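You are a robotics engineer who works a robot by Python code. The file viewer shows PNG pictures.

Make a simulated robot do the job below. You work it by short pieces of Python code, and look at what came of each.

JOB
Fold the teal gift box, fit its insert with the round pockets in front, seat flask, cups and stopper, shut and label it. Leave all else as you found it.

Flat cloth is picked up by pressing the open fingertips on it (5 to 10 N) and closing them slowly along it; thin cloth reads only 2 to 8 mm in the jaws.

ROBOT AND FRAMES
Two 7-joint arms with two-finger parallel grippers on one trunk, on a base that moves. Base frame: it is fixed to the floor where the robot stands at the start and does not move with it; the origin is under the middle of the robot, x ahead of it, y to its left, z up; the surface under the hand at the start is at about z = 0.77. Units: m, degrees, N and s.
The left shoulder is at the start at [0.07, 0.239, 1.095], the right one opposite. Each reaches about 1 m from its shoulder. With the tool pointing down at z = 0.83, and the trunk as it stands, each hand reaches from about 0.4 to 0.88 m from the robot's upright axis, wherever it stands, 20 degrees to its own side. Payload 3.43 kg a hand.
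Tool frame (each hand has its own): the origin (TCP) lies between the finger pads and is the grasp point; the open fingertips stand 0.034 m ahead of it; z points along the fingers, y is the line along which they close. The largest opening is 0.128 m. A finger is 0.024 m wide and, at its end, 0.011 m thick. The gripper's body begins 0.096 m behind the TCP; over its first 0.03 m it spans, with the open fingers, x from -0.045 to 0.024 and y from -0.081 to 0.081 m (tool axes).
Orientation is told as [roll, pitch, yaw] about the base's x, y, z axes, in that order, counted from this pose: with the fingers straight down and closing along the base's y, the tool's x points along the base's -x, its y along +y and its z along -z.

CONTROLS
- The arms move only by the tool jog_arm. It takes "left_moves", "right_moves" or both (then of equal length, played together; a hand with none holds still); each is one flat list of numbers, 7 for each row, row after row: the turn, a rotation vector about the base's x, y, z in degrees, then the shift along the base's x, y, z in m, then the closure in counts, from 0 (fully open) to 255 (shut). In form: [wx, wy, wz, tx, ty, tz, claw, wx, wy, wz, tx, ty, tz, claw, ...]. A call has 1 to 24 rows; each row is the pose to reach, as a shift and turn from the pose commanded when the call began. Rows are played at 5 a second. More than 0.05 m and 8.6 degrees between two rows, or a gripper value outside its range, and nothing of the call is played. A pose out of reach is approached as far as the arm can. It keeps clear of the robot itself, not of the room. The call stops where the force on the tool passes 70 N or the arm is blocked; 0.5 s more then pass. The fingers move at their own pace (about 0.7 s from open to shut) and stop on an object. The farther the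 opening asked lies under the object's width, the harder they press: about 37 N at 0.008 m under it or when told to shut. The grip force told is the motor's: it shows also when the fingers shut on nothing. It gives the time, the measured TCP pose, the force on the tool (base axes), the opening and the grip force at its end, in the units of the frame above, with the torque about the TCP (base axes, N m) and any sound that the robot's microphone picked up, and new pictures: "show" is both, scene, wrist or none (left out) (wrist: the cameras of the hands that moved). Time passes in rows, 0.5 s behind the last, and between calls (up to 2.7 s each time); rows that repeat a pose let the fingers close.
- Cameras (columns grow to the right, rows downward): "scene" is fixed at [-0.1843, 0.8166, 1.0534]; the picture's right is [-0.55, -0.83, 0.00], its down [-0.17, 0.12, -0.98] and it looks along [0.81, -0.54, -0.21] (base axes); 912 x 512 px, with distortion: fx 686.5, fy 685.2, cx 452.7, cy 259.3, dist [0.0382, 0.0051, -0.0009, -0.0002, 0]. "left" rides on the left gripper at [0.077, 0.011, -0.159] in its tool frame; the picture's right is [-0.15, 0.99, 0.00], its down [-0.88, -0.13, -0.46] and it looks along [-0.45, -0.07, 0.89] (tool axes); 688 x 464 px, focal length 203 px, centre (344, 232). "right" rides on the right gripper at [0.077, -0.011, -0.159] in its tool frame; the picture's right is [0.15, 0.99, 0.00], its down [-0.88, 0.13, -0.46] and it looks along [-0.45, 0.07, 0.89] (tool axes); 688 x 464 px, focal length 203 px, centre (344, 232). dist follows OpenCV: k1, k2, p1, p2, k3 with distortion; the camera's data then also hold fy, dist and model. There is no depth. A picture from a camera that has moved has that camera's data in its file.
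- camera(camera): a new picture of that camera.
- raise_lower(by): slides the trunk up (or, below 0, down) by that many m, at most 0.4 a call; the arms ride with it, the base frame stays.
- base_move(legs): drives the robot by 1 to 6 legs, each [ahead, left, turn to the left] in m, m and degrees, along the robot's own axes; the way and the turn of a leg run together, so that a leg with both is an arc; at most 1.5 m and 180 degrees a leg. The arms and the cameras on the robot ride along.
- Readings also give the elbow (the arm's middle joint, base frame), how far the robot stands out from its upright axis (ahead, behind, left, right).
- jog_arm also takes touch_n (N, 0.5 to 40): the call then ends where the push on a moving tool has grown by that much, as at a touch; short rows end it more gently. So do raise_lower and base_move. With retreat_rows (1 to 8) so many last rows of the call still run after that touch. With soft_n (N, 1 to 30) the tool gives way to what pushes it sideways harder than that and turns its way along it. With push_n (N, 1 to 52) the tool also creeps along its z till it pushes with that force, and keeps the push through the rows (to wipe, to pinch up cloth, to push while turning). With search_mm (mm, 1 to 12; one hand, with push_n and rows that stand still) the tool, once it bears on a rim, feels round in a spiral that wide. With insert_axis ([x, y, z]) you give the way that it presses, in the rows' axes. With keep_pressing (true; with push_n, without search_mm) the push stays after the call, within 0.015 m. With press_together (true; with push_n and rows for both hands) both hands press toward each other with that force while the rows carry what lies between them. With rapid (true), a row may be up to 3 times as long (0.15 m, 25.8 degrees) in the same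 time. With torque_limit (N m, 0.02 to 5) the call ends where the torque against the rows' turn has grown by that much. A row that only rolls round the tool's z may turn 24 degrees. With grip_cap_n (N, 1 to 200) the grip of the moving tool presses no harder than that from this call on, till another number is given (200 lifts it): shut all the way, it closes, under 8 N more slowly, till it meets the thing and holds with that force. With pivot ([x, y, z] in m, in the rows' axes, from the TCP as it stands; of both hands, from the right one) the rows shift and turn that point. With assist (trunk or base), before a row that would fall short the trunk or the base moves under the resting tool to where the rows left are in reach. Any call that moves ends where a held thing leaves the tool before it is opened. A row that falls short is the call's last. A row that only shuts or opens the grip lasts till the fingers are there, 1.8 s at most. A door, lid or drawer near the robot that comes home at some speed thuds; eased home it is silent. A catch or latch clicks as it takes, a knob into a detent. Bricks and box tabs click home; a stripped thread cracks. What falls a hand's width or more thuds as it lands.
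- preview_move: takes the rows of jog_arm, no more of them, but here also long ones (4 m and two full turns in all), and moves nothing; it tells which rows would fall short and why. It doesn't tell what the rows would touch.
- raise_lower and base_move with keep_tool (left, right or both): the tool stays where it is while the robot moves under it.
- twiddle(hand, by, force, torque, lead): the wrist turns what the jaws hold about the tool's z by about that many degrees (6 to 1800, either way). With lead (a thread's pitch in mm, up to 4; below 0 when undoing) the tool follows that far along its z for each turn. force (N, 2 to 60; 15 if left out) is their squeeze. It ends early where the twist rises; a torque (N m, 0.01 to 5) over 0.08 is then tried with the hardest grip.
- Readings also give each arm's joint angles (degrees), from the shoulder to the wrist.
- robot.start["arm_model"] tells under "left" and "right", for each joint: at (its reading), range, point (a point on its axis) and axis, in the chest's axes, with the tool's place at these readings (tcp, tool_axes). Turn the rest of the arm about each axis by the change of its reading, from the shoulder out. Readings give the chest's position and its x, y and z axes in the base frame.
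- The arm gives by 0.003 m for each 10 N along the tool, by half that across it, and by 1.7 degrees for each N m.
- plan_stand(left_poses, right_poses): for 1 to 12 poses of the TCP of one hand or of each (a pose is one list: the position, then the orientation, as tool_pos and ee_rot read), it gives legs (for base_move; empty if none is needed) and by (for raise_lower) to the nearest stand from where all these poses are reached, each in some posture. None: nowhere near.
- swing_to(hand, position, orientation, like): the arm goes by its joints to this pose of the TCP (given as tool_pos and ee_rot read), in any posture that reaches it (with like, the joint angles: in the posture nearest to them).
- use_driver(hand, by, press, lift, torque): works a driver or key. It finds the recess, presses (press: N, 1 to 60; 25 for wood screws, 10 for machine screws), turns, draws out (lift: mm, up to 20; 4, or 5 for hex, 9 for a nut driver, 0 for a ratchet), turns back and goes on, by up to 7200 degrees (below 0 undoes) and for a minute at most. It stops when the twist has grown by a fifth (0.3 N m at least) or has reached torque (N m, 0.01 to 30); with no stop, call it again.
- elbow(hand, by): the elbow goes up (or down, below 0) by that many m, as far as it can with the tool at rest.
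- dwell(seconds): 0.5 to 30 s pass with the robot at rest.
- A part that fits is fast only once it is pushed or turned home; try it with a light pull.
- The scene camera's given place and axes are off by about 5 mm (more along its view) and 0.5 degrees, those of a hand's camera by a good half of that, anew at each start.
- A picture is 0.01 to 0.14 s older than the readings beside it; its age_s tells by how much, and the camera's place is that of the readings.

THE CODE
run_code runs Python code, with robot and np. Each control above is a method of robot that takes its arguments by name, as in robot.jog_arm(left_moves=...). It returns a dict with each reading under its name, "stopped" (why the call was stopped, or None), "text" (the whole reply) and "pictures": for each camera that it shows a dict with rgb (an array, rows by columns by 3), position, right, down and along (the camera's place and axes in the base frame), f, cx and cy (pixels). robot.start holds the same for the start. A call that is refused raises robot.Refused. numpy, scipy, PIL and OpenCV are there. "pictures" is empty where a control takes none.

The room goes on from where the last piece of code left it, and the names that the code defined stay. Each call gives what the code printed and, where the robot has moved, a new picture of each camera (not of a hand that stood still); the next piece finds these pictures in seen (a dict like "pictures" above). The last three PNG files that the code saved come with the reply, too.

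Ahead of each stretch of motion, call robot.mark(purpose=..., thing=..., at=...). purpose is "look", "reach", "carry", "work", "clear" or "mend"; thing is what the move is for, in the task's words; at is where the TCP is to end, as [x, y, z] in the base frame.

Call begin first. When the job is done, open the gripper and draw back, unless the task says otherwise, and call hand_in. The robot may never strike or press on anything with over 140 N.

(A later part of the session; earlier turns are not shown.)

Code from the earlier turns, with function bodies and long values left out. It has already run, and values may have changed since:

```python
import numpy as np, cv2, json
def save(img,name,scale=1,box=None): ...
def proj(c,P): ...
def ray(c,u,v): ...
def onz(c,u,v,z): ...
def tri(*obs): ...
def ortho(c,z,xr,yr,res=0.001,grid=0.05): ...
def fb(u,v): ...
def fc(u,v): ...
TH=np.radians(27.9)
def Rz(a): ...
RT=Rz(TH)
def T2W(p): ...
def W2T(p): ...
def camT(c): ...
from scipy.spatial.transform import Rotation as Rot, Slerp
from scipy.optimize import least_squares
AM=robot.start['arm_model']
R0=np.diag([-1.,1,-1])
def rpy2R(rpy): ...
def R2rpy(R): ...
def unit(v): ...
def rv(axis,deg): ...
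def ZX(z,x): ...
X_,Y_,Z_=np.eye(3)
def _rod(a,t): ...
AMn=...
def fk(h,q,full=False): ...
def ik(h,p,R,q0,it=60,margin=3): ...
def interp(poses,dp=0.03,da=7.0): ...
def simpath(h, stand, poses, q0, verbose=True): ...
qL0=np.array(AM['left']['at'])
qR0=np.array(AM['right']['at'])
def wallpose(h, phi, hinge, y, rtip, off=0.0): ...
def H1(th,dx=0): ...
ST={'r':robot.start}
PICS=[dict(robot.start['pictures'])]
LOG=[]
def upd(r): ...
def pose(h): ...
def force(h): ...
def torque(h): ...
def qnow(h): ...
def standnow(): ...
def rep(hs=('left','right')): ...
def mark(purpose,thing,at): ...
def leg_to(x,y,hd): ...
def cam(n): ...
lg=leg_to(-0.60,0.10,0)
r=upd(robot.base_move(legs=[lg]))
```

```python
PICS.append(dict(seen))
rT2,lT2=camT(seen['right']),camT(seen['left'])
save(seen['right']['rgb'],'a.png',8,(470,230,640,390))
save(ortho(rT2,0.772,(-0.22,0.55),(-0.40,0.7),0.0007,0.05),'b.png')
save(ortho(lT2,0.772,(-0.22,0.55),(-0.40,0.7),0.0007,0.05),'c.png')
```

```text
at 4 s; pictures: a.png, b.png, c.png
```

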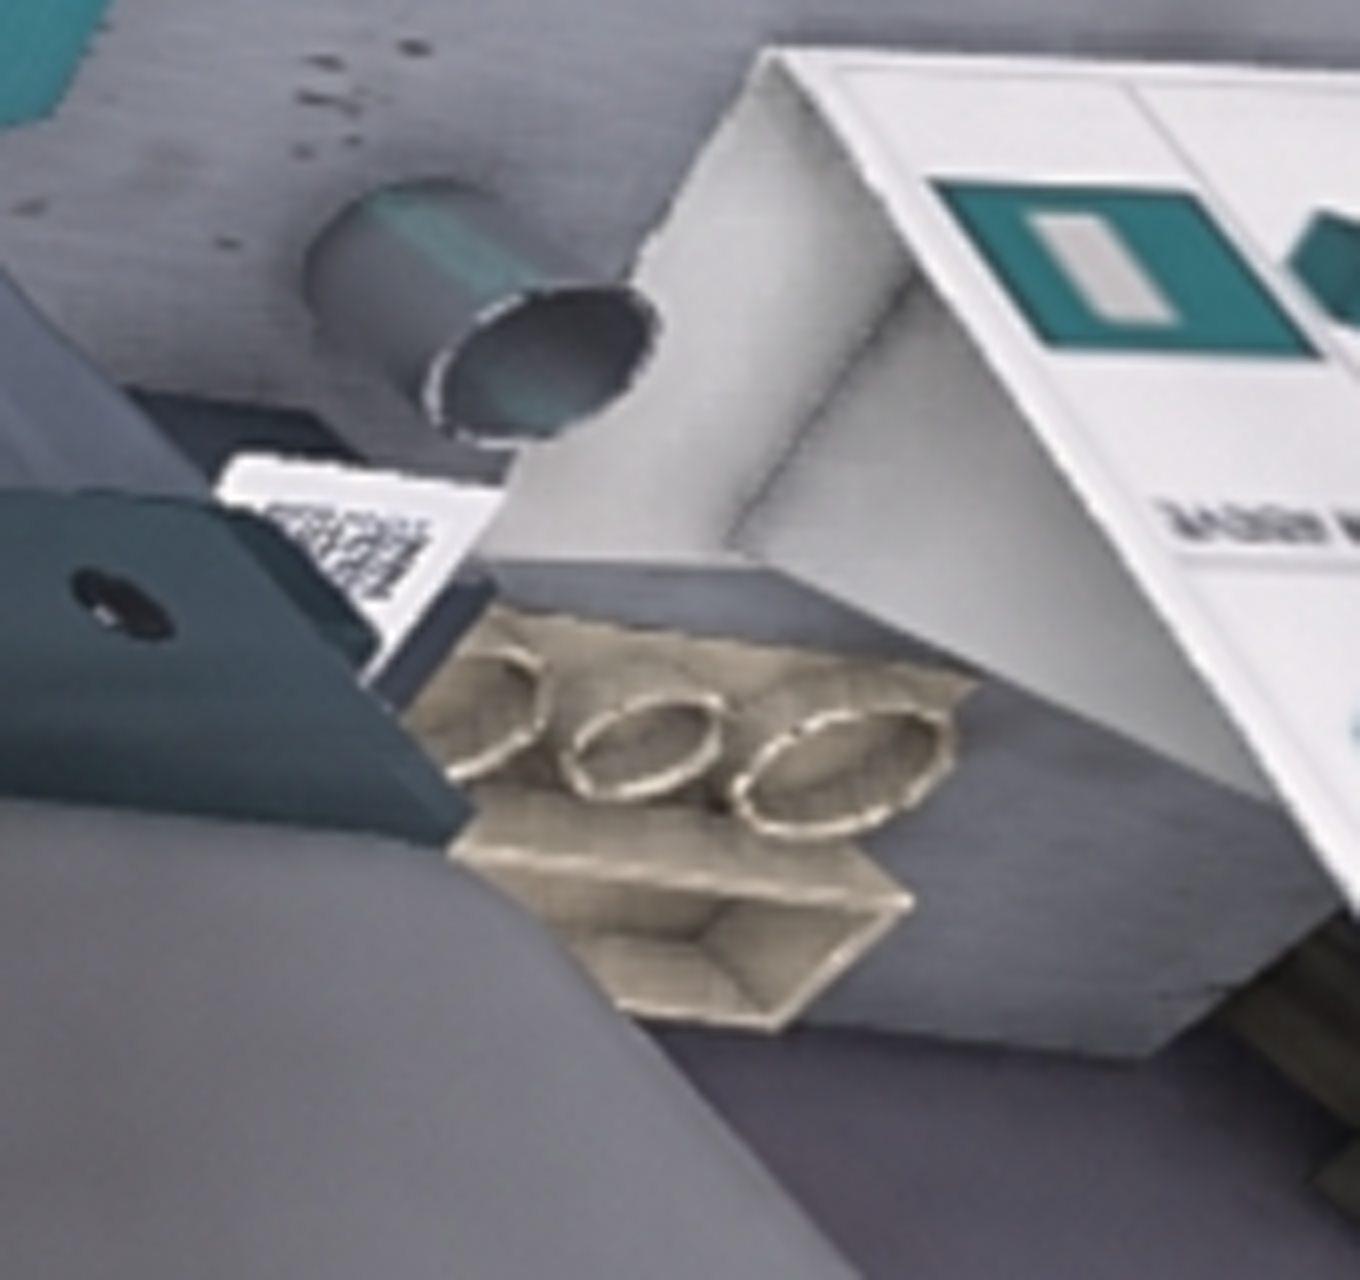

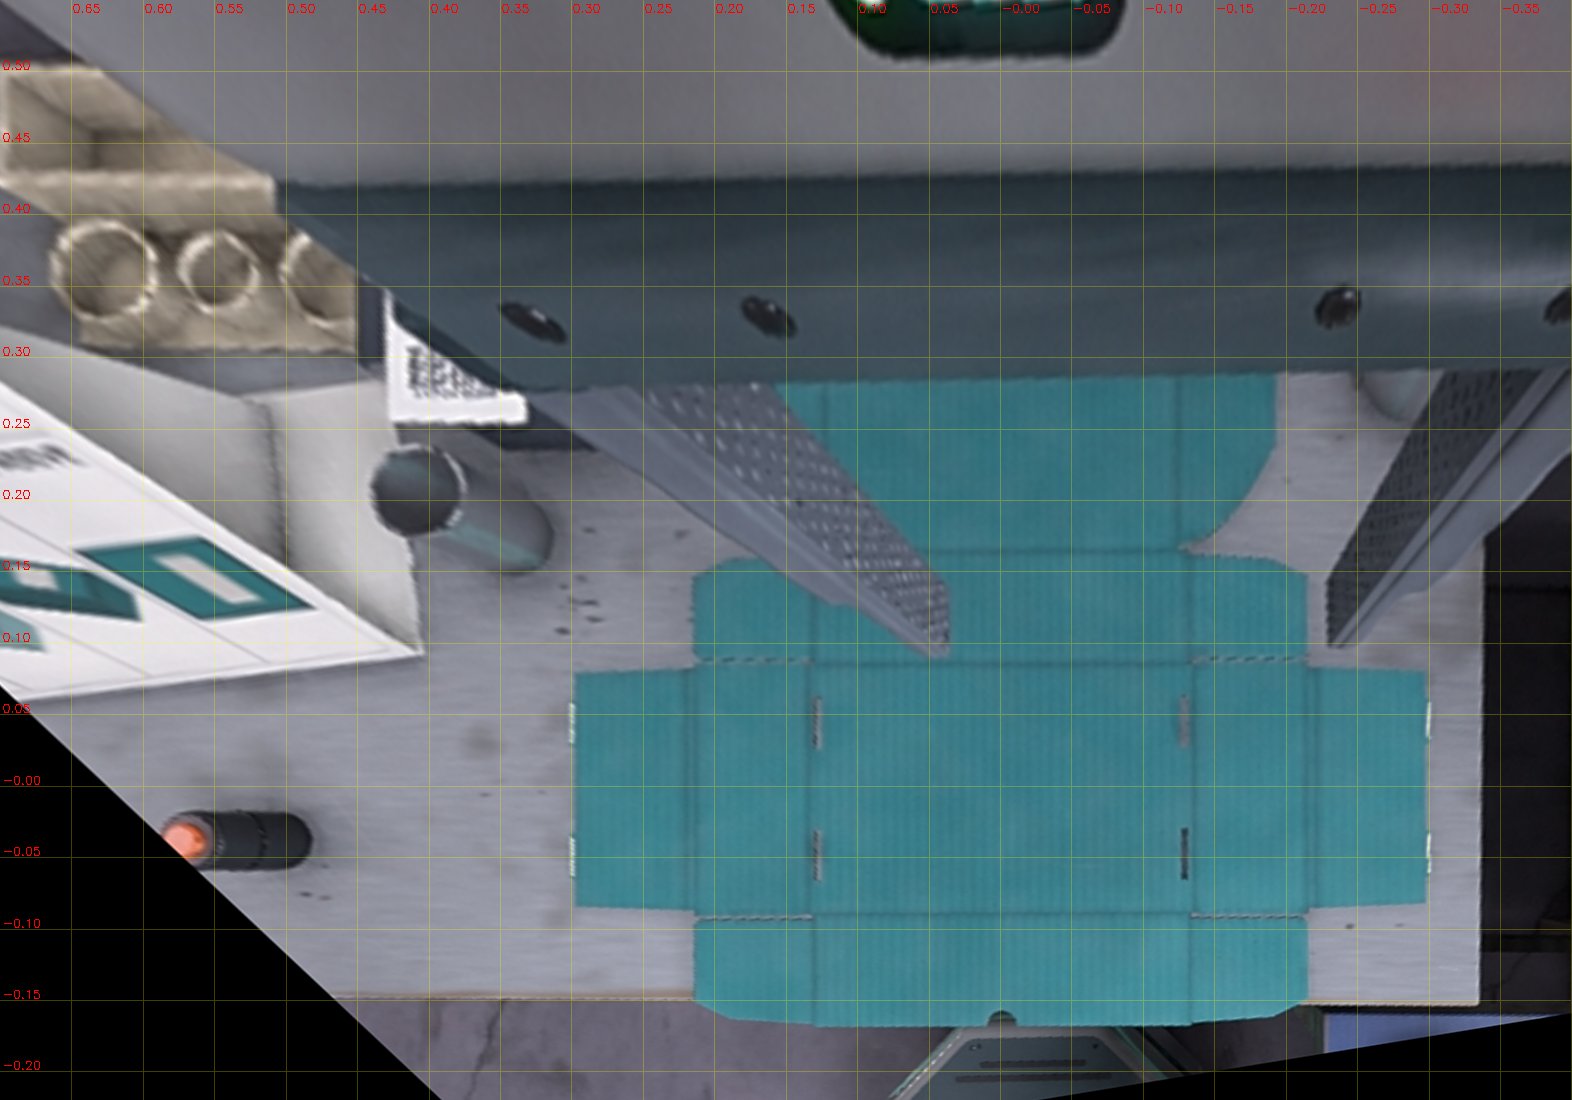

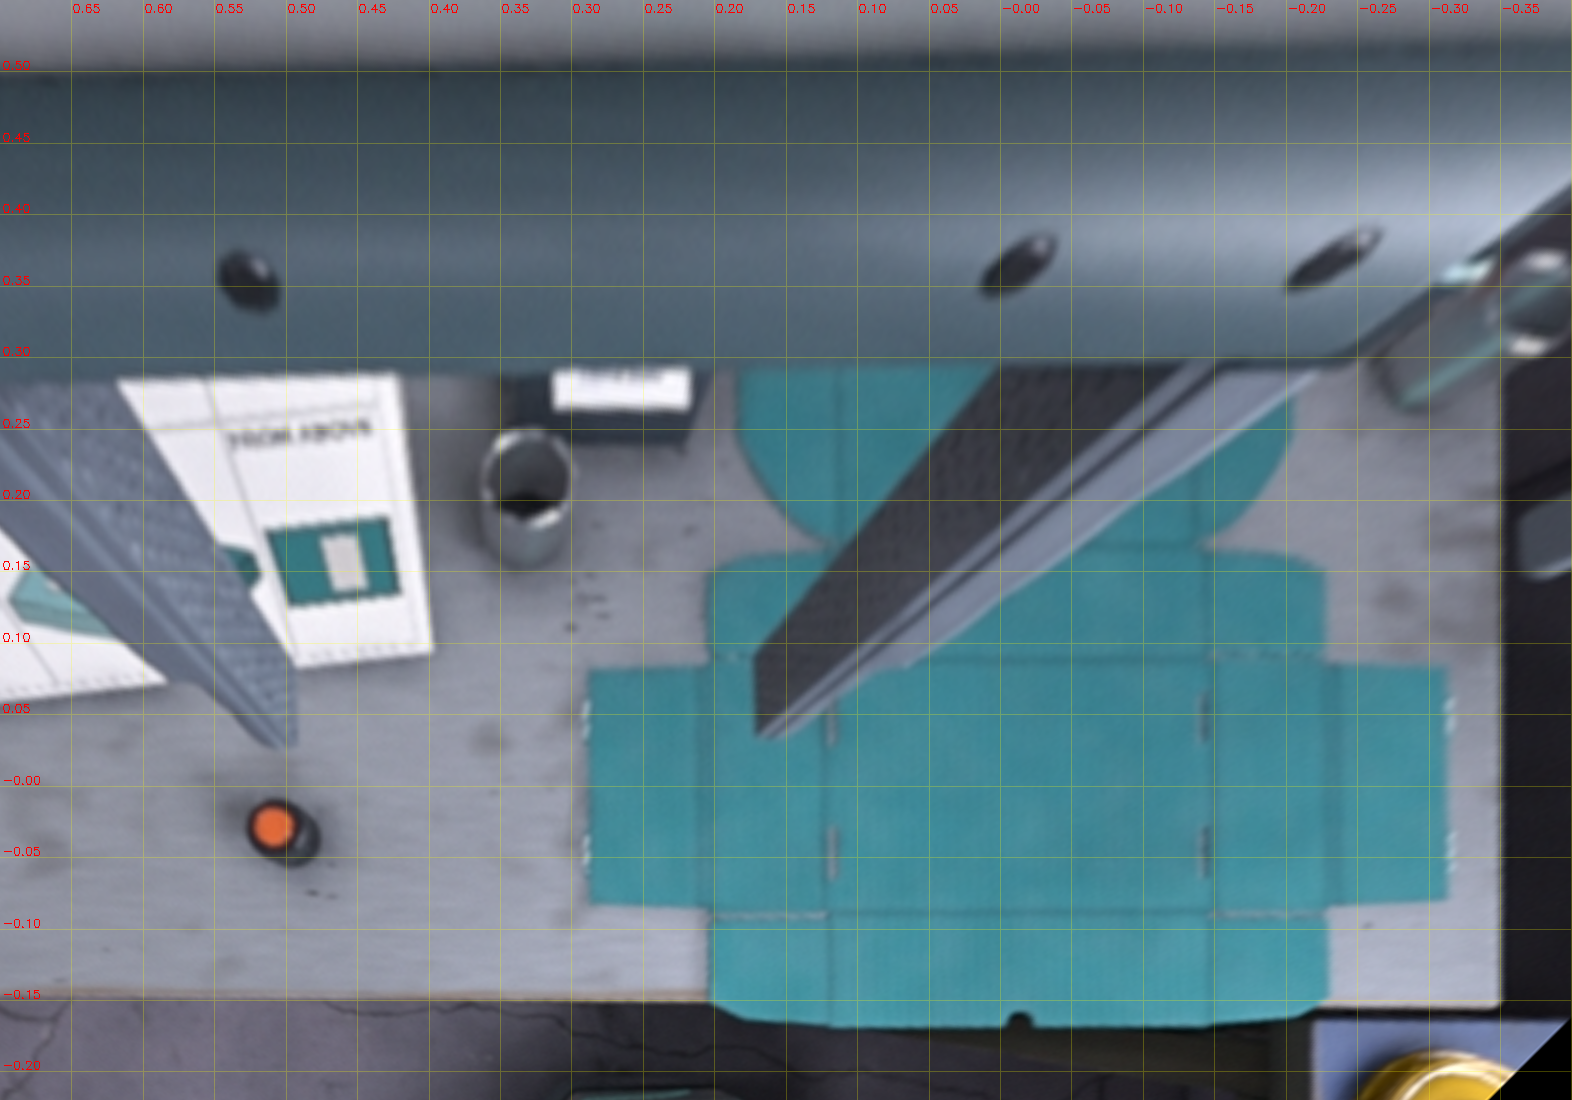

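```python
def toolcam(h):
    s=1 if h=='left' else -1
    return dict(position=np.array([0.077,0.011*s,-0.159]))
# nominal mounts from the start data
MOUNT={}
for h in ('left','right'):
    c=robot.start['pictures'][h]; p=np.array(robot.start[h+'_tool_pos']); R=rpy2R(robot.start[h+'_ee_rot'])
    MOUNT[h]=dict(position=R.T@(c['position']-p),right=R.T@c['right'],down=R.T@c['down'],along=R.T@c['along'],f=c['f'],cx=c['cx'],cy=c['cy'])
    print(h,MOUNT[h])
tips=np.array([[sx*0.012,sy*0.064,0.034] for sy in (-1,1) for sx in (1,-1)])
ims=[]
for h in ('right','left'):
    uv=proj(MOUNT[h],tips); print(h,uv)
    row=[]
    for k in (0,2):
        c=np.round(uv[k:k+2].mean(0)).astype(int); x0,y0=c-24
        im=cv2.resize(seen[h]['rgb'][y0:y0+48,x0:x0+48],None,fx=14,fy=14,interpolation=cv2.INTER_CUBIC)
        for u,v in uv[k:k+2]: cv2.circle(im,(int((u-x0+0.5)*14),int((v-y0+0.5)*14)),4,(255,0,0),-1)
        cv2.putText(im,f'{h} {x0},{y0}',(5,20),0,0.7,(255,255,0),2); row.append(im)
    ims.append(np.hstack(row))
save(np.vstack(ims),'a.png')
```

```text
left {'position': array([ 0.0765,  0.0111, -0.1604]), 'right': array([-0.1445,  0.9895, -0.0018]), 'down': array([-0.8802, -0.1294, -0.4565]), 'along': array([-0.452 , -0.0644,  0.8897]), 'f': 203.3, 'cx': 344.0, 'cy': 232.0}
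right {'position': array([ 0.0784, -0.0108, -0.1592]), 'right': array([0.147 , 0.9891, 0.0026]), 'down': array([-0.8794,  0.132 , -0.4574]), 'along': array([-0.4527,  0.0649,  0.8893]), 'f': 203.3, 'cx': 344.0, 'cy': 232.0}
right [[280.6123 194.0457]
 [280.4762 216.5173]
 [407.6597 212.1859]
 [401.1852 232.8939]]
left [[279.844  210.1387]
 [286.2767 230.95  ]
 [406.7815 192.2874]
 [406.8956 214.8418]]
at 4 s; pictures: a.png
```

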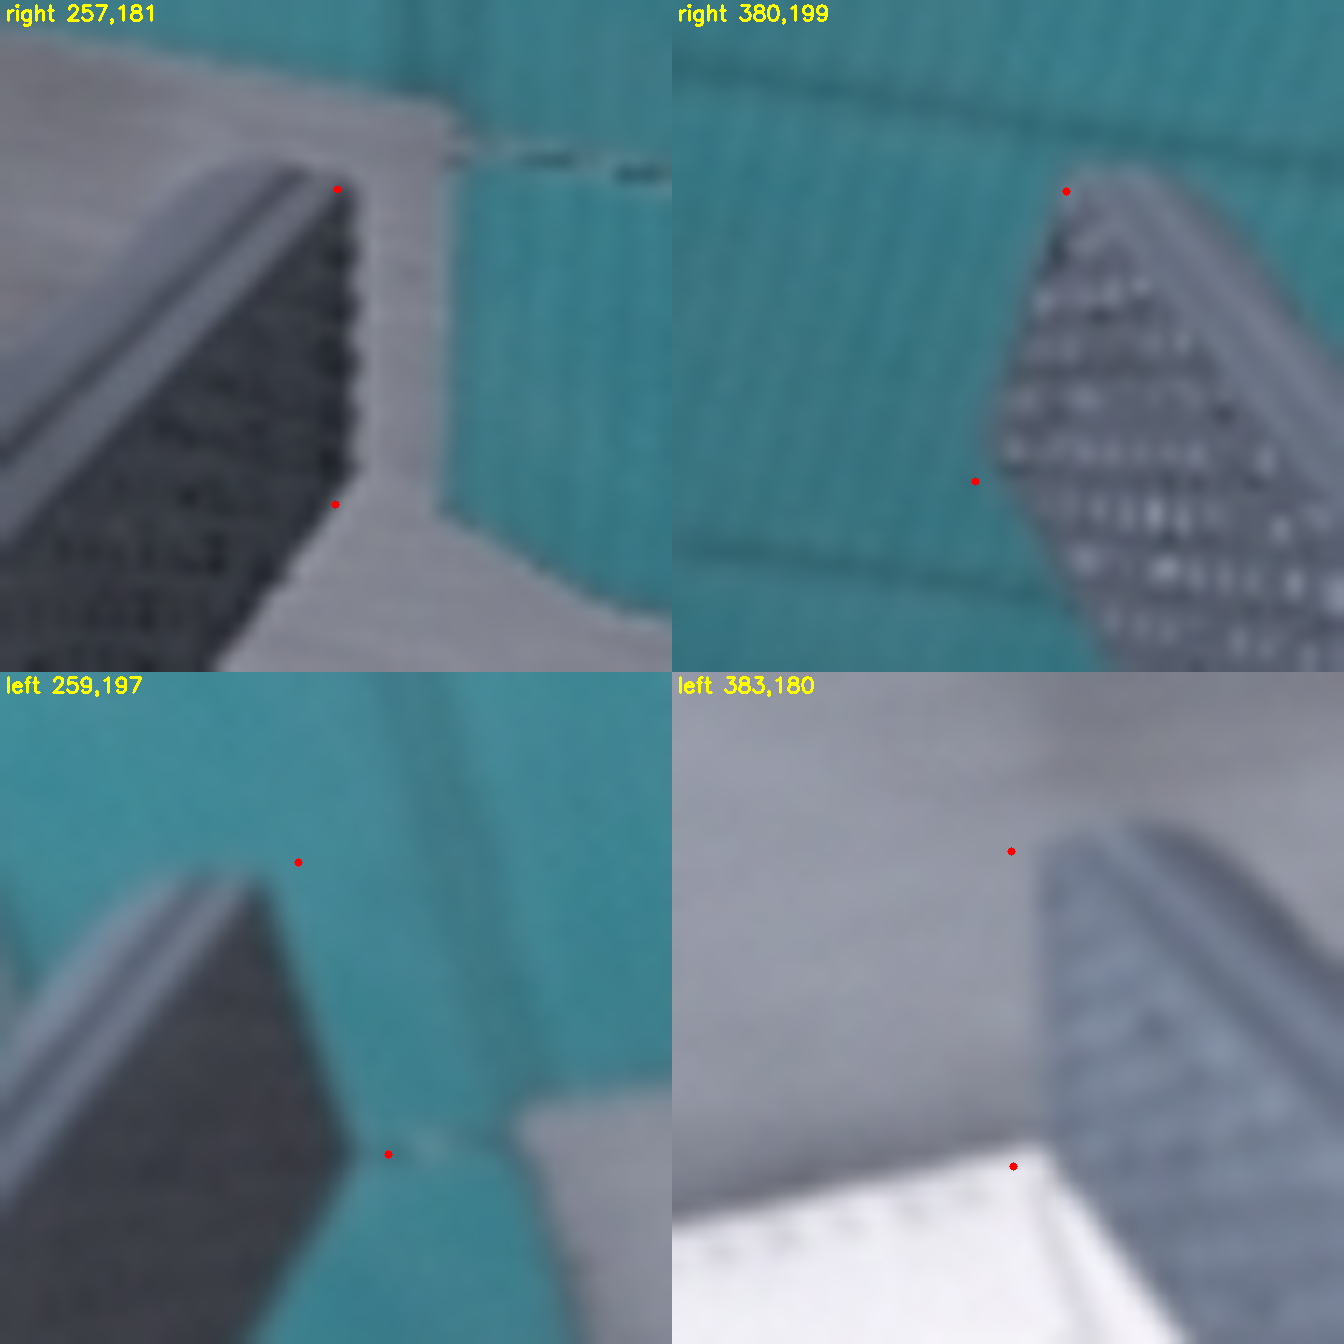

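```python
def corr(c,d):
    # d: rotvec(3, camera axes) + shift(3, camera axes)
    B=np.stack([c['right'],c['down'],c['along']],1); B2=B@Rot.from_rotvec(d[:3]).as_matrix()
    o=dict(c); o['position']=c['position']+B@d[3:6]; o['right'],o['down'],o['along']=B2.T
    if len(d)>6:
        o['f']=c['f']*(1+d[6])
        if 'fy' in c: o['fy']=c['fy']*(1+d[6])
    return o
feat=[(sx*0.047,sy*0.129) for sx in(-1,1) for sy in (-1,1)]+[(sx*0.082,sy*0.299) for sx in(-1,1) for sy in (-1,1)]+[(sx*0.088,sy*0.215) for sx in(-1,1) for sy in (-1,1)]+[(-0.165,0),(-0.155,0.21),(-0.155,-0.21),(0.15,0.21),(0.15,-0.21),(0.166,-0.128),(-0.152,-0.333),(0.12,0.295),(0.095,0.405)]
def patch(c,x,y,hw,res=0.0005):
    im=ortho(c,0.772,(x-hw,x+hw),(y-hw,y+hw),res,0).astype(np.float32)
    g=im[...,0]*0.7+im[...,1]*0.3
    return cv2.GaussianBlur(g,(0,0),3)
views=[(n,camT(P[n])) for P in PICS for n in ('right','left') if n in P]+[('scene',camT(PICS[2]['scene']))]
def handmask(h):
    m=np.zeros((464,688),np.uint8)
    poly=[(0,464),(60,380),(140,280),(170,255),(275,185),(292,200),(285,225),(255,265),(425,280),(395,232),(405,205),(420,205),(520,295),(610,420),(610,464)]
    if h=='left': poly=[(687-u,v) for u,v in poly]
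    cv2.fillPoly(m,[np.array(poly)],1); return m
HM={h:handmask(h) for h in ('left','right')}
OBS=[]
for j,(x,y) in enumerate(feat):
    ref=patch(rT2,x,y,0.024)
    for i,(n,c) in enumerate(views):
        uv=proj(c,np.array([[x+a,y+b,0.772] for a in(-.03,0,.03) for b in (-.03,0,.03)]))
        H,W=c['rgb'].shape[:2]
        if (uv<0).any() or (uv[:,0]>W-1).any() or (uv[:,1]>H-1).any(): continue
        if n!='scene' and HM[n][uv[:,1].astype(int),uv[:,0].astype(int)].any(): continue
        big=patch(c,x,y,0.05); m=cv2.matchTemplate(big,ref,cv2.TM_CCOEFF_NORMED)
        _,s,_,(u,v)=cv2.minMaxLoc(m)
        if s<(0.85 if n!='scene' else 0.8): continue
        p=np.array([x+0.026-v*0.0005,y+0.026-u*0.0005,0.772])
        OBS.append((i,j,proj(c,p)))
print(len(OBS),np.bincount([o[0] for o in OBS]))
FT={'right':np.array([(282.0,193.7),(282.0,214.4),(408.1,211.2),(402.2,231.4)]),'left':np.array([(277.2,211.2),(283.9,230.8),(408.8,191.9),(409.0,213.5)])}
for h in MOUNT:
    s=1 if h=='left' else -1
    MOUNT[h]['position']=np.array([0.0774,0.011*s,-0.1595])
names=['right','left','scene']
def unpack(x): return {n:x[7*k:7*k+7] for k,n in enumerate(names)},x[21],x[22],x[23:23+6*len(views)].reshape(-1,6),x[23+6*len(views):].reshape(-1,2)
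def res(x):
    D,z,hw,E,P=unpack(x); cs=[corr(corr(c,E[i]),D[n]) for i,(n,c) in enumerate(views)]
    r=[(proj(cs[i],np.r_[P[j],z])-uv)/(0.4 if views[i][0]!='scene' else 0.8) for i,j,uv in OBS]
    t=np.array([[sx*hw,sy*0.064,0.034] for sy in (-1,1) for sx in (1,-1)])
    r+=[((proj(corr(MOUNT[h],D[h]),t)-FT[h])/0.6).ravel() for h in FT]
    r+=[D[n]/np.r_[[np.radians(0.4)]*3,0.004,0.004,0.005,0.004] for n in names]
    r+=[(E/np.r_[[np.radians(0.08)]*3,[0.0007]*3]).ravel(),[(z-0.772)/0.005,(hw-0.0115)/0.001]]
    return np.concatenate(r)
x0=np.r_[np.zeros(21),0.772,0.0115,np.zeros(6*len(views)),np.array(feat).ravel()]
sol=least_squares(res,x0,loss='soft_l1',x_scale=1e-3)
CAL,z,hw,E,P=unpack(sol.x)
print(z,hw,np.sqrt(np.mean(sol.fun[:2*len(OBS)]**2)))
for n in names: print(n,np.degrees(CAL[n][:3]),CAL[n][3:])
print(np.c_[np.array(feat),P])
cov=np.linalg.inv(sol.jac.T@sol.jac); print('sd z',np.sqrt(cov[21,21]),'sd P',np.sqrt(np.diag(cov)[-2*len(feat):][:4]))
```

```text
71 [ 9  6 12  9 15  9 11]
0.7750707514740883 0.01115722646518082 0.4457835256041598
right [ 0.0526 -0.3193  0.3551] [ 0.0003  0.0008 -0.0007  0.0004]
left [-0.0372 -0.1058  0.3843] [ 0.0008  0.0005  0.007  -0.0024]
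scene [ 0.1736  0.071  -0.1415] [ 0.0038 -0.0017  0.0095  0.0064]
[[-0.047  -0.129  -0.0471 -0.1301]
 [-0.047   0.129  -0.0453  0.1258]
 [ 0.047  -0.129   0.0465 -0.1309]
 [ 0.047   0.129   0.0485  0.125 ]
 [-0.082  -0.299  -0.0831 -0.299 ]
 [-0.082   0.299  -0.0785  0.2943]
 [ 0.082  -0.299   0.0792 -0.2991]
 [ 0.082   0.299   0.084   0.2932]
 [-0.088  -0.215  -0.0885 -0.2157]
 [-0.088   0.215  -0.0853  0.2115]
 [ 0.088  -0.215   0.131  -0.1979]
 [ 0.088   0.215   0.0896  0.2103]
 [-0.165   0.     -0.1633 -0.001 ]
 [-0.155   0.21   -0.1516  0.207 ]
 [-0.155  -0.21   -0.1579 -0.2098]
 [ 0.15    0.21    0.15    0.2046]
 [ 0.15   -0.21    0.1394 -0.1806]
 [ 0.166  -0.128   0.1646 -0.1308]
 [-0.152  -0.333  -0.1425 -0.33  ]
 [ 0.12    0.295   0.121   0.2887]
 [ 0.095   0.405   0.0983  0.3967]]
Traceback (most recent call last):
  File "code11", line 56, in <module>
    cov=np.linalg.inv(sol.jac.T@sol.jac); print('sd z',np.sqrt(cov[21,21]),'sd P',np.sqrt(np.diag(cov)[-2*len(feat):][:4]))
numpy.linalg.LinAlgError: Singular matrix
at 4 s; pictures: none, as the robot has not moved
```

```python
O=T2W([0.0007,-0.0025,0]); TH=TH-np.radians(0.45); RT=Rz(TH)
def C(p,n): return corr(camT(p),CAL[n])
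def cam(n): return C(robot.camera(camera=n)['pictures'][n],n)
def cs(n): return C(seen[n],n)
ZB=0.775
save(ortho(C(PICS[2]['right'],'right'),ZB,(-0.19,0.30),(-0.32,0.02),0.00035,0.02),'a.png')
save(ortho(C(PICS[1]['right'],'right'),ZB,(-0.19,0.45),(0.0,0.4),0.0004,0.02),'b.png')
save(ortho(C(PICS[2]['scene'],'scene'),ZB,(0.05,0.5),(-0.35,0.25),0.0005,0.02),'c.png')
```

```text
at 4 s; pictures: a.png, b.png, c.png
```

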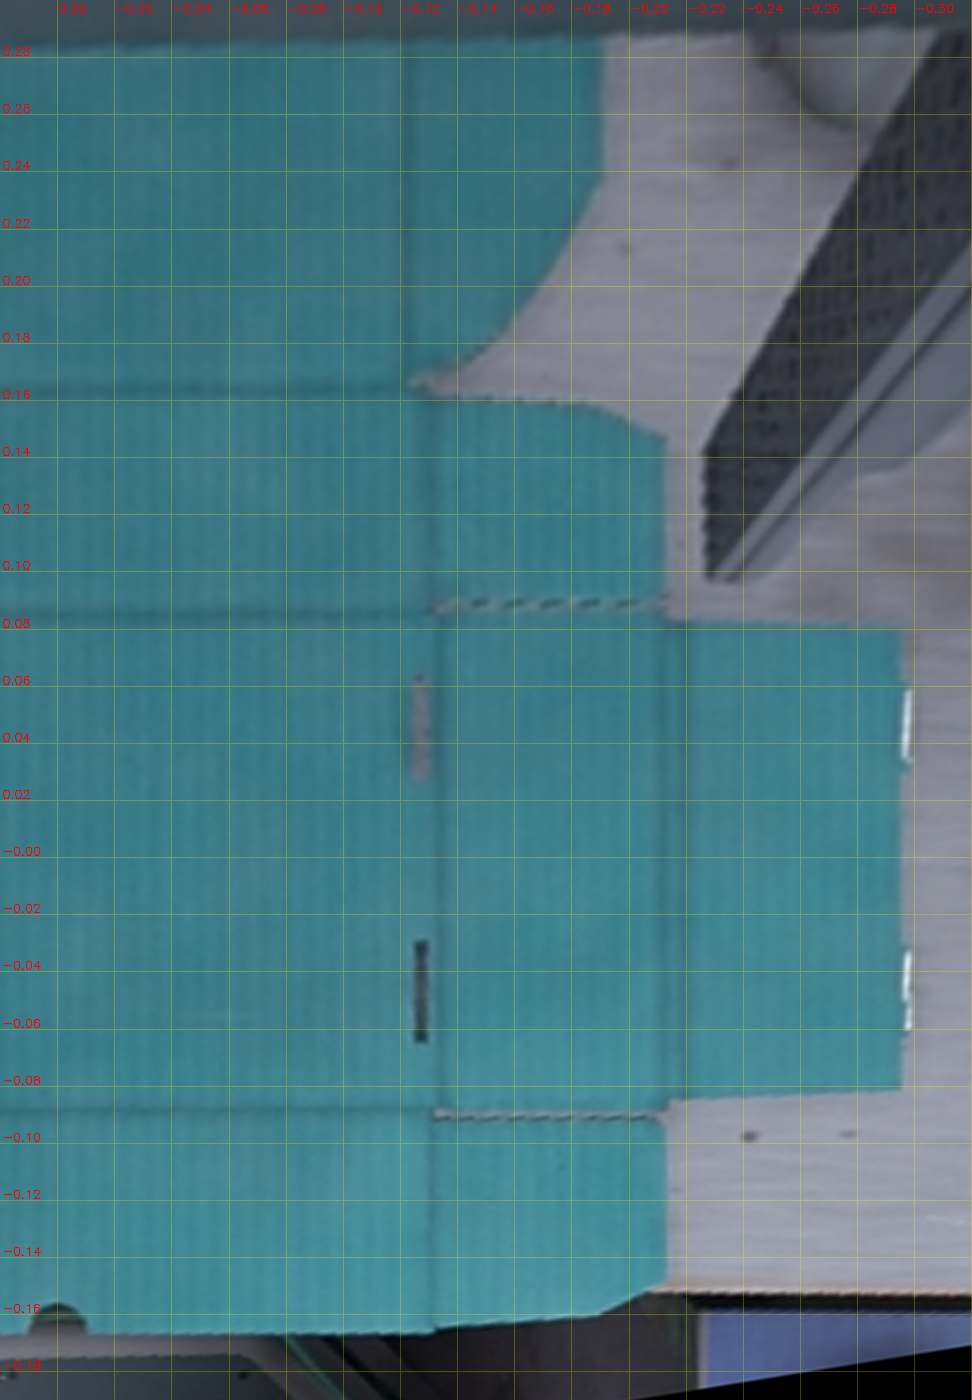

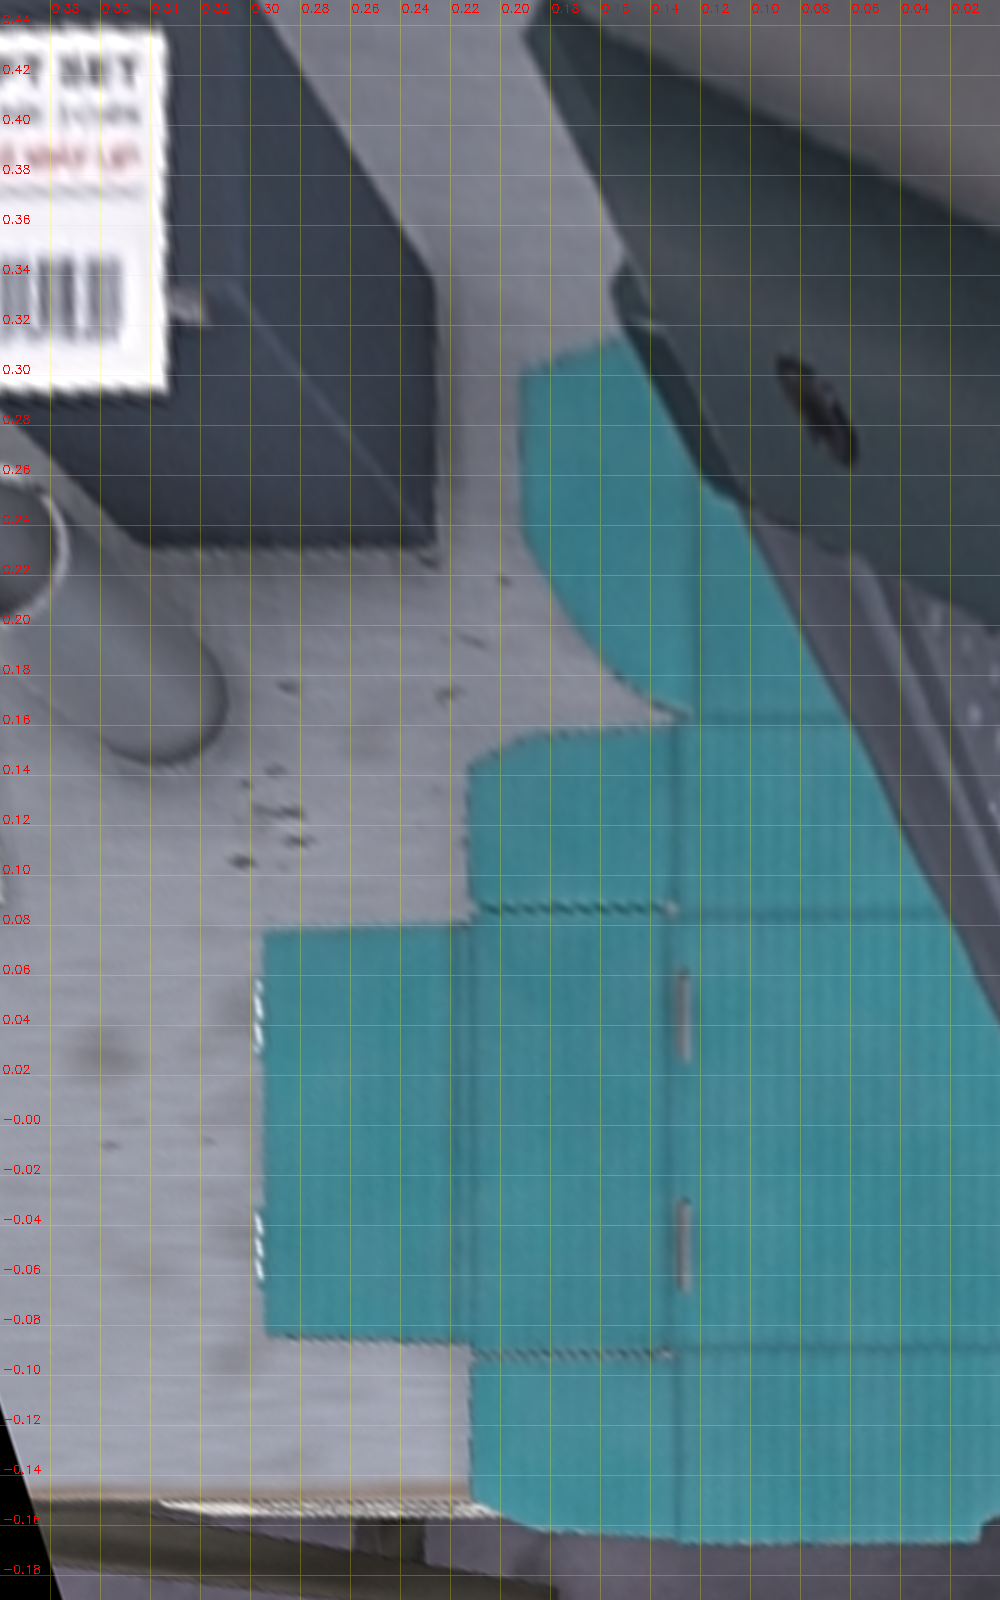

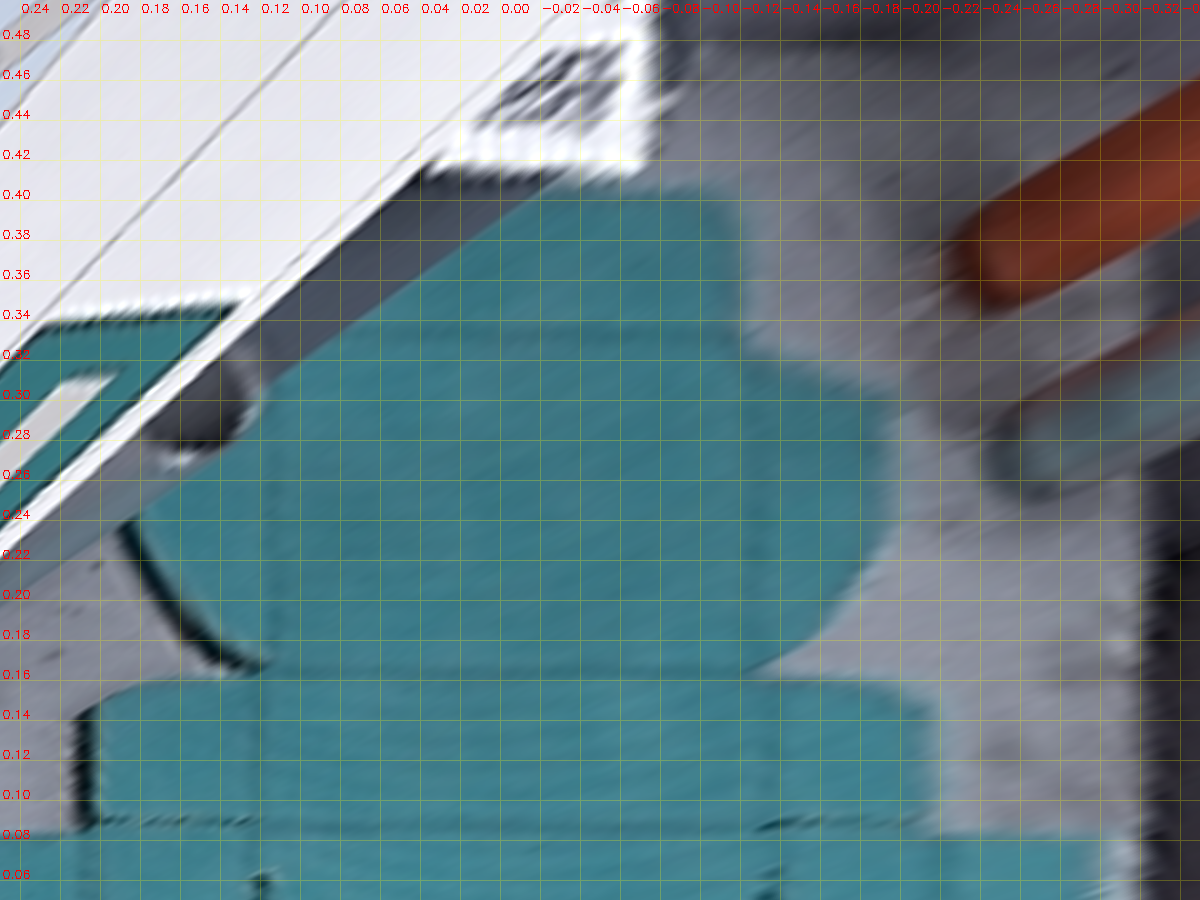

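```python
O=T2W([-0.0012,0,0])
from scipy.ndimage import gaussian_filter1d
from scipy.spatial import cKDTree
A_,B_,Hh=0.087,0.134,0.0785
def boxpolys(b):
    # b: dict x,y,yaw,z(midplane), angles. returns name->Nx3
    g=lambda k:b.get(k,0.)
    def hinge(p,ax,a):
        R=rv(ax,a) if a else np.eye(3); M=np.eye(4); M[:3,:3]=R; M[:3,3]=np.array(p,float)-R@np.array(p,float); return M
    M0=np.eye(4); M0[:3,:3]=Rz(np.radians(g('yaw'))); M0[:3,3]=[g('x'),g('y'),b.get('z',ZB-0.0015)]
    M0=M0@hinge([A_,0,0],Y_,g('th'))
    out={}
    def add(n,M,pts): P=np.array([[x,y,0,1] for x,y in pts]); out[n]=(P@M.T)[:,:3]
    add('base',M0,[(-A_,-B_),(-A_,B_),(A_,B_),(A_,-B_)])
    for n,s in (('F',-1),('B',1)):
        M=M0@hinge([s*A_,0,0],-s*Y_,g(n)); add(n,M,[(s*A_,-.131),(s*A_,.131),(s*(A_+Hh),.131),(s*(A_+Hh),-.131)])
        for m,t in (('L',1),('R',-1)):
            add(n+m,M@hinge([0,t*.131,0],t*X_,g(n+m)),[(s*.0905,t*.131),(s*.0905,t*.213),(s*.147,t*.213),(s*.159,t*.19),(s*.163,t*.131)])
        if s==1:
            M=M@hinge([A_+Hh,0,0],-Y_,g('lid')); x0=A_+Hh; x1=x0+0.170
            add('lid',M,[(x0,-.123),(x0,.123),(x1,.123),(x1,-.123)])
            for m,t in (('L',1),('R',-1)):
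                add('D'+m,M@hinge([0,t*.123,0],t*X_,g('D'+m)),[(x0+.002,t*.123),(.177,t*.147),(.205,t*.173),(.238,t*.191),(.305,t*.191),(.329,t*.123)])
            add('tuck',M@hinge([x1,0,0],-Y_,g('tuck')),[(x1,-.123),(x1,.123),(x1+.055,.121),(x1+.071,.103),(x1+.071,-.103),(x1+.055,-.121)])
    for m,t in (('L',1),('R',-1)):
        M=M0@hinge([0,t*B_,0],t*X_,g('O'+m)); add('O'+m,M,[(-.0875,t*B_),(.0875,t*B_),(.0875,t*.213),(-.0875,t*.213)])
        M=M@hinge([0,t*.213,0],t*X_,g('I'+m)/2)@hinge([0,t*.219,0],t*X_,g('I'+m)/2); add('I'+m,M,[(-.084,t*.219),(.084,t*.219),(.0805,t*.2955),(-.0805,t*.2955)])
    return out
def polypts(P,d=0.008):
    c=P.mean(0); out=[]
    for a,b in zip(P,np.roll(P,-1,0)):
        n=int(max(np.linalg.norm(a-c),np.linalg.norm(b-a),np.linalg.norm(b-c))/d)+1
        for i in range(n+1):
            for j in range(n+1-i): out.append(c+(a-c)*i/n+(b-c)*j/n)
    return np.array(out)
def overlay(c,polys,box=None,scale=2,extra=None):
    im=c['rgb']; x0=y0=0
    if box: x0,y0=box[:2]; im=im[box[1]:box[3],box[0]:box[2]]
    im=cv2.resize(im,None,fx=scale,fy=scale,interpolation=cv2.INTER_CUBIC).copy()
    for n,P in polys.items():
        Q=np.concatenate([np.linspace(a,b,6) for a,b in zip(P,np.roll(P,-1,0))])
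        uv=(proj(c,Q)-[x0,y0]+0.5)*scale-0.5
        if np.abs(uv).max()<2e4: cv2.polylines(im,[np.round(uv*8).astype(np.int32)],True,(255,40,40),1,cv2.LINE_AA,3)
    if extra is not None:
        for p in extra:
            uv=(proj(c,np.array(p))-[x0,y0]+0.5)*scale-0.5; cv2.circle(im,tuple(int(v) for v in np.round(uv)),3,(255,255,0),-1)
    return im
def boxpts(lo,hi,d=0.01):
    ax=[np.linspace(l,h,max(2,int((h-l)/d)+2)) for l,h in zip(lo,hi)]; G=np.stack(np.meshgrid(*ax,indexing='ij'),-1)
    m=np.ones(G.shape[:3],bool); m[1:-1,1:-1,1:-1]=False; return G[m]
def cylpts(x,y,r,z0,z1):
    a=np.linspace(0,2*np.pi,20); return np.array([(x+rr*np.cos(t),y+rr*np.sin(t),z) for t in a for z in np.linspace(z0,z1,int((z1-z0)/0.01)+2) for rr in (r,r/2)])
ZT=ZB-0.003
ENV={'card':polypts(np.array([[0.097,0.40,ZT],[0.058,0.82,ZT],[0.205,0.835,1.045],[0.245,0.413,1.045]]),0.012),
 'disp':boxpts((0.205,0.225,ZT),(0.34,0.345,0.853)),'cupL':cylpts(0.172,0.338,0.029,ZT,0.835),'cupR':cylpts(0.283,-0.278,0.029,ZT,0.835),
 'flask':cylpts(0.378,-0.256,0.032,ZT,1.0),'stop':cylpts(-0.033,0.5,0.021,ZT,0.82),'wall':boxpts((0.485,-0.6,0.7),(0.49,0.9,1.4),0.02),
 'blue':boxpts((-0.9,-0.8,0.70),(-0.165,-0.235,0.78),0.02),'card2':boxpts((-0.7,-0.8,0.75),(-0.17,-0.62,1.03),0.02)}
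BODY=np.vstack([boxpts((-0.045,-0.081,-0.126),(0.024,0.081,-0.096),0.012),boxpts((-0.045,-0.085,-0.175),(0.035,0.085,-0.126),0.015)])
def handpts(h,p,R,w):
    f=np.vstack([boxpts((-0.012,w/2,-0.012),(0.012,w/2+0.011,0.034),0.008),boxpts((-0.012,w/2,-0.096),(0.012,w/2+0.019,-0.012),0.008)]); f=np.vstack([f,f*[1,-1,1]])
    cam_=boxpts((0.035,-0.025,-0.185),(0.095,0.025,-0.15),0.015)
    return {'fing':f@R.T+p,'body':np.vstack([BODY,cam_])@R.T+p}
def armsph(h,q,stand):
    Cc=np.array([stand[0],stand[1],stand[3]]); Rc=Rz(np.radians(stand[2])); p,R,P,_=fk(h,q,True); P=P@Rc.T+Cc
    return np.vstack([np.linspace(P[1],P[3],10),np.linspace(P[3],P[5],10),np.linspace(P[5],P[6],3)]),np.r_[[0.06]*10,[0.05]*10,[0.055,0.05,0.045]]
def mkpath(wps,n=None,dp=0.04,da=7.5,sig=0.7,ease=True):
    # wps: list of (p,R,w) ; first = start
    s=[0]
    for a,b in zip(wps[:-1],wps[1:]):
        s.append(s[-1]+max(np.linalg.norm(np.array(b[0])-a[0])/dp,np.degrees(np.linalg.norm(Rot.from_matrix(b[1]@a[1].T).as_rotvec()))/da,abs(b[2]-a[2])/0.04,1e-3))
    s=np.array(s); u=np.linspace(0,s[-1],max(50,int(s[-1]*20)))
    Q=Slerp(s,Rot.from_matrix([w[1] for w in wps]))(u).as_quat()
    for i in range(1,len(Q)):
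        if Q[i]@Q[i-1]<0: Q[i]*=-1
    D=np.c_[np.stack([np.interp(u,s,[w[0][k] for w in wps]) for k in range(3)],1),Q,np.interp(u,s,[w[2] for w in wps])]
    if sig>0:
        k=len(u)-1; E=np.vstack([2*D[0]-D[k:0:-1],D,2*D[-1]-D[-2::-1]]); D=gaussian_filter1d(E,min(sig/(u[1]),k/4.5),axis=0)[k:2*k+1]
    n0=int(np.ceil(s[-1]+(1.0 if ease else -1e-6))); n=max(n or 0,n0,1)
    v=np.ones(n)
    if ease and n>=4: v[0]=0.65; v[-1]=0.35
    t=np.cumsum(v)/v.sum()*s[-1]; X=np.stack([np.interp(t,u,D[:,k]) for k in range(8)],1)
    return [(x[:3],Rot.from_quat(x[3:7]).as_matrix(),x[7]) for x in X]
W={'left':0.128,'right':0.128}
def here(h): p,R=pose(h); return (p,R,W[h])
def plan(L=None,R=None,**kw):
    d={h:[here(h)]+list(w) for h,w in (('left',L),('right',R)) if w}
    n=max(len(mkpath(w,**kw)) for w in d.values()); kw=dict(kw); kw['n']=max(n,kw.get('n') or 0)
    return {h:mkpath(w,**kw) for h,w in d.items()}
def rowsof(h,ps,base=None):
    p0,Rb=base or pose(h); out=[]
    for p,R,w in ps:
        out+=list(RT@Rot.from_matrix(R@Rb.T).as_rotvec(degrees=True))+list(RT@(np.array(p)-p0))+[float(np.clip(255*(1-w/0.128),0,255))]
    return [float(v) for v in out]
def run(P,show=None,base=None,**kw):
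    n=len(next(iter(P.values()))); k=int(np.ceil(n/24)); m=int(np.ceil(n/k)); bs={h:(base or {}).get(h) or pose(h) for h in P}
    for i in range(0,n,m):
        a={h+'_moves':rowsof(h,P[h][i:i+m],bs[h]) for h in P}
        if show and i+m>=n: a['show']=show
        r=upd(robot.jog_arm(**a,**kw))
        for h in P: last=P[h][i:i+m][-1]; bs[h]=(np.array(last[0]),last[1]); W[h]=last[2]; CMD[h]=last
        if r['stopped']: print('STOPPED',r['stopped']); break
    return r
CMD={}
def check(P,box=None,skip=(),stand=None,q0=None,start=None):
    stand=stand or standnow(); Cc=np.array([stand[0],stand[1],stand[3]]); Rc=Rz(np.radians(stand[2]))
    q=dict(q0) if q0 else {h:qnow(h) for h in W}; best={}; n=len(next(iter(P.values()))); worst={h:(0,0) for h in P}
    trees={k:cKDTree(v) for k,v in ENV.items() if k not in skip}
    for i in range(n):
        if box is not None and (i==0 or isinstance(box,list)):
            bb=box[i] if isinstance(box,list) else box
            trees.update({'b_'+k:cKDTree(polypts(v)) for k,v in boxpolys(bb).items() if k not in skip})
        parts={}
        for h in W:
            p,R,w=P[h][i] if h in P else (start[h] if start else here(h))
            if h in P:
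                q[h],ep,ea=ik(h,Rc.T@(p-Cc),Rc.T@R,q[h],it=25); worst[h]=(max(worst[h][0],ep),max(worst[h][1],ea))
            hp=handpts(h,p,R,w); parts[h]={'fing':(hp['fing'],0),'body':(hp['body'],0),'arm':armsph(h,q[h],stand)}
            if h not in P and not isinstance(box,list): continue
            for pn,(pts,rad) in parts[h].items():
                ds={k:(t.query(pts)[0]-rad).min() for k,t in trees.items()}
                m=(pts[:,0]>-0.15)&(pts[:,1]>-0.33)
                if m.any(): ds['table']=((pts[:,2]-rad)[m]).min()-ZT
                for k,d in ds.items():
                    if d<best.get((h[0],pn,k),(9,))[0]: best[(h[0],pn,k)]=(d,i)
        for a,(pa,ra) in parts['left'].items():
            for b,(pb,rb) in parts['right'].items():
                d=(np.linalg.norm(pa[::2,None]-pb[None,::2],axis=2)-np.reshape(ra[::2] if np.ndim(ra) else 0,(-1,1))-np.reshape(rb[::2] if np.ndim(rb) else 0,(1,-1))).min()
                if d<best.get(('l'+a,'r',b),(9,))[0]: best[('l'+a,'r',b)]=(d,i)
    print('rows',n,'ik',{h:np.round(v,3) for h,v in worst.items()},'q',{h:q[h].round(0) for h in P})
    print('  near:',', '.join('%s %.3f@%d'%('-'.join(k),d,i) for k,(d,i) in sorted(best.items(),key=lambda t:t[1][0]) if d<0.035))
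    return q
def pv(P):
    n=len(next(iter(P.values()))); idx=np.unique(np.round(np.linspace(0,n-1,min(n,24))).astype(int))
    print(robot.preview_move(**{h+'_moves':rowsof(h,[P[h][i] for i in idx]) for h in P})['text'])
def tip(pt,R,w,loc=(0,0,0.034)):
    return (np.array(pt,float)-R@np.array(loc,float),R,w)
def pitchL(phi): a=np.radians(phi); return ZX([np.cos(a),0,-np.sin(a)],-Y_)
print(pitchL(45))
BOX={}
Rr=rv(Y_,8)@R0
YH=0.07; WH=0.06
def hookL(pt,phi,w=WH): # pt = tip corner of the lower pad
    R=pitchL(phi); s=-np.sign(R[:,1]@np.array([np.sin(np.radians(phi)),0,np.cos(np.radians(phi))]))
    return tip([pt[0],YH,pt[1]],R,w,(0,s*w/2,0.034))
P=plan(L=[hookL((-0.19,0.86),50),hookL((-0.175,0.785),45)],R=[tip([0.125,-0.05,ZB+0.06],Rr,0.115),tip([0.125,-0.05,ZB+0.014],Rr,0.115)])
check(P,BOX); pv(P)
save(overlay(cs('right'),boxpolys(BOX),(200,0,620,300),3),'a.png')
```

```text
[[-0.     -0.7071  0.7071]
 [-1.      0.      0.    ]
 [ 0.     -0.7071 -0.7071]]
rows 16 ik {'left': array([0.006, 1.151]), 'right': array([0.   , 0.002])} q {'left': array([  81.,   -5., -123.,  131., -146.,  108.,   51.]), 'right': array([  75.,   20.,  -83.,   58.,  -97.,   91., -141.])}
  near: r-fing-b_B 0.014@15, l-fing-b_F 0.015@15, r-fing-table 0.015@15, r-fing-b_BR 0.019@15, r-fing-b_base 0.031@15, r-fing-b_lid 0.032@15, r-fing-b_DR 0.034@15, r-fing-b_OR 0.035@15
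every row is in reach
at 4 s; pictures: scene, a.png
```

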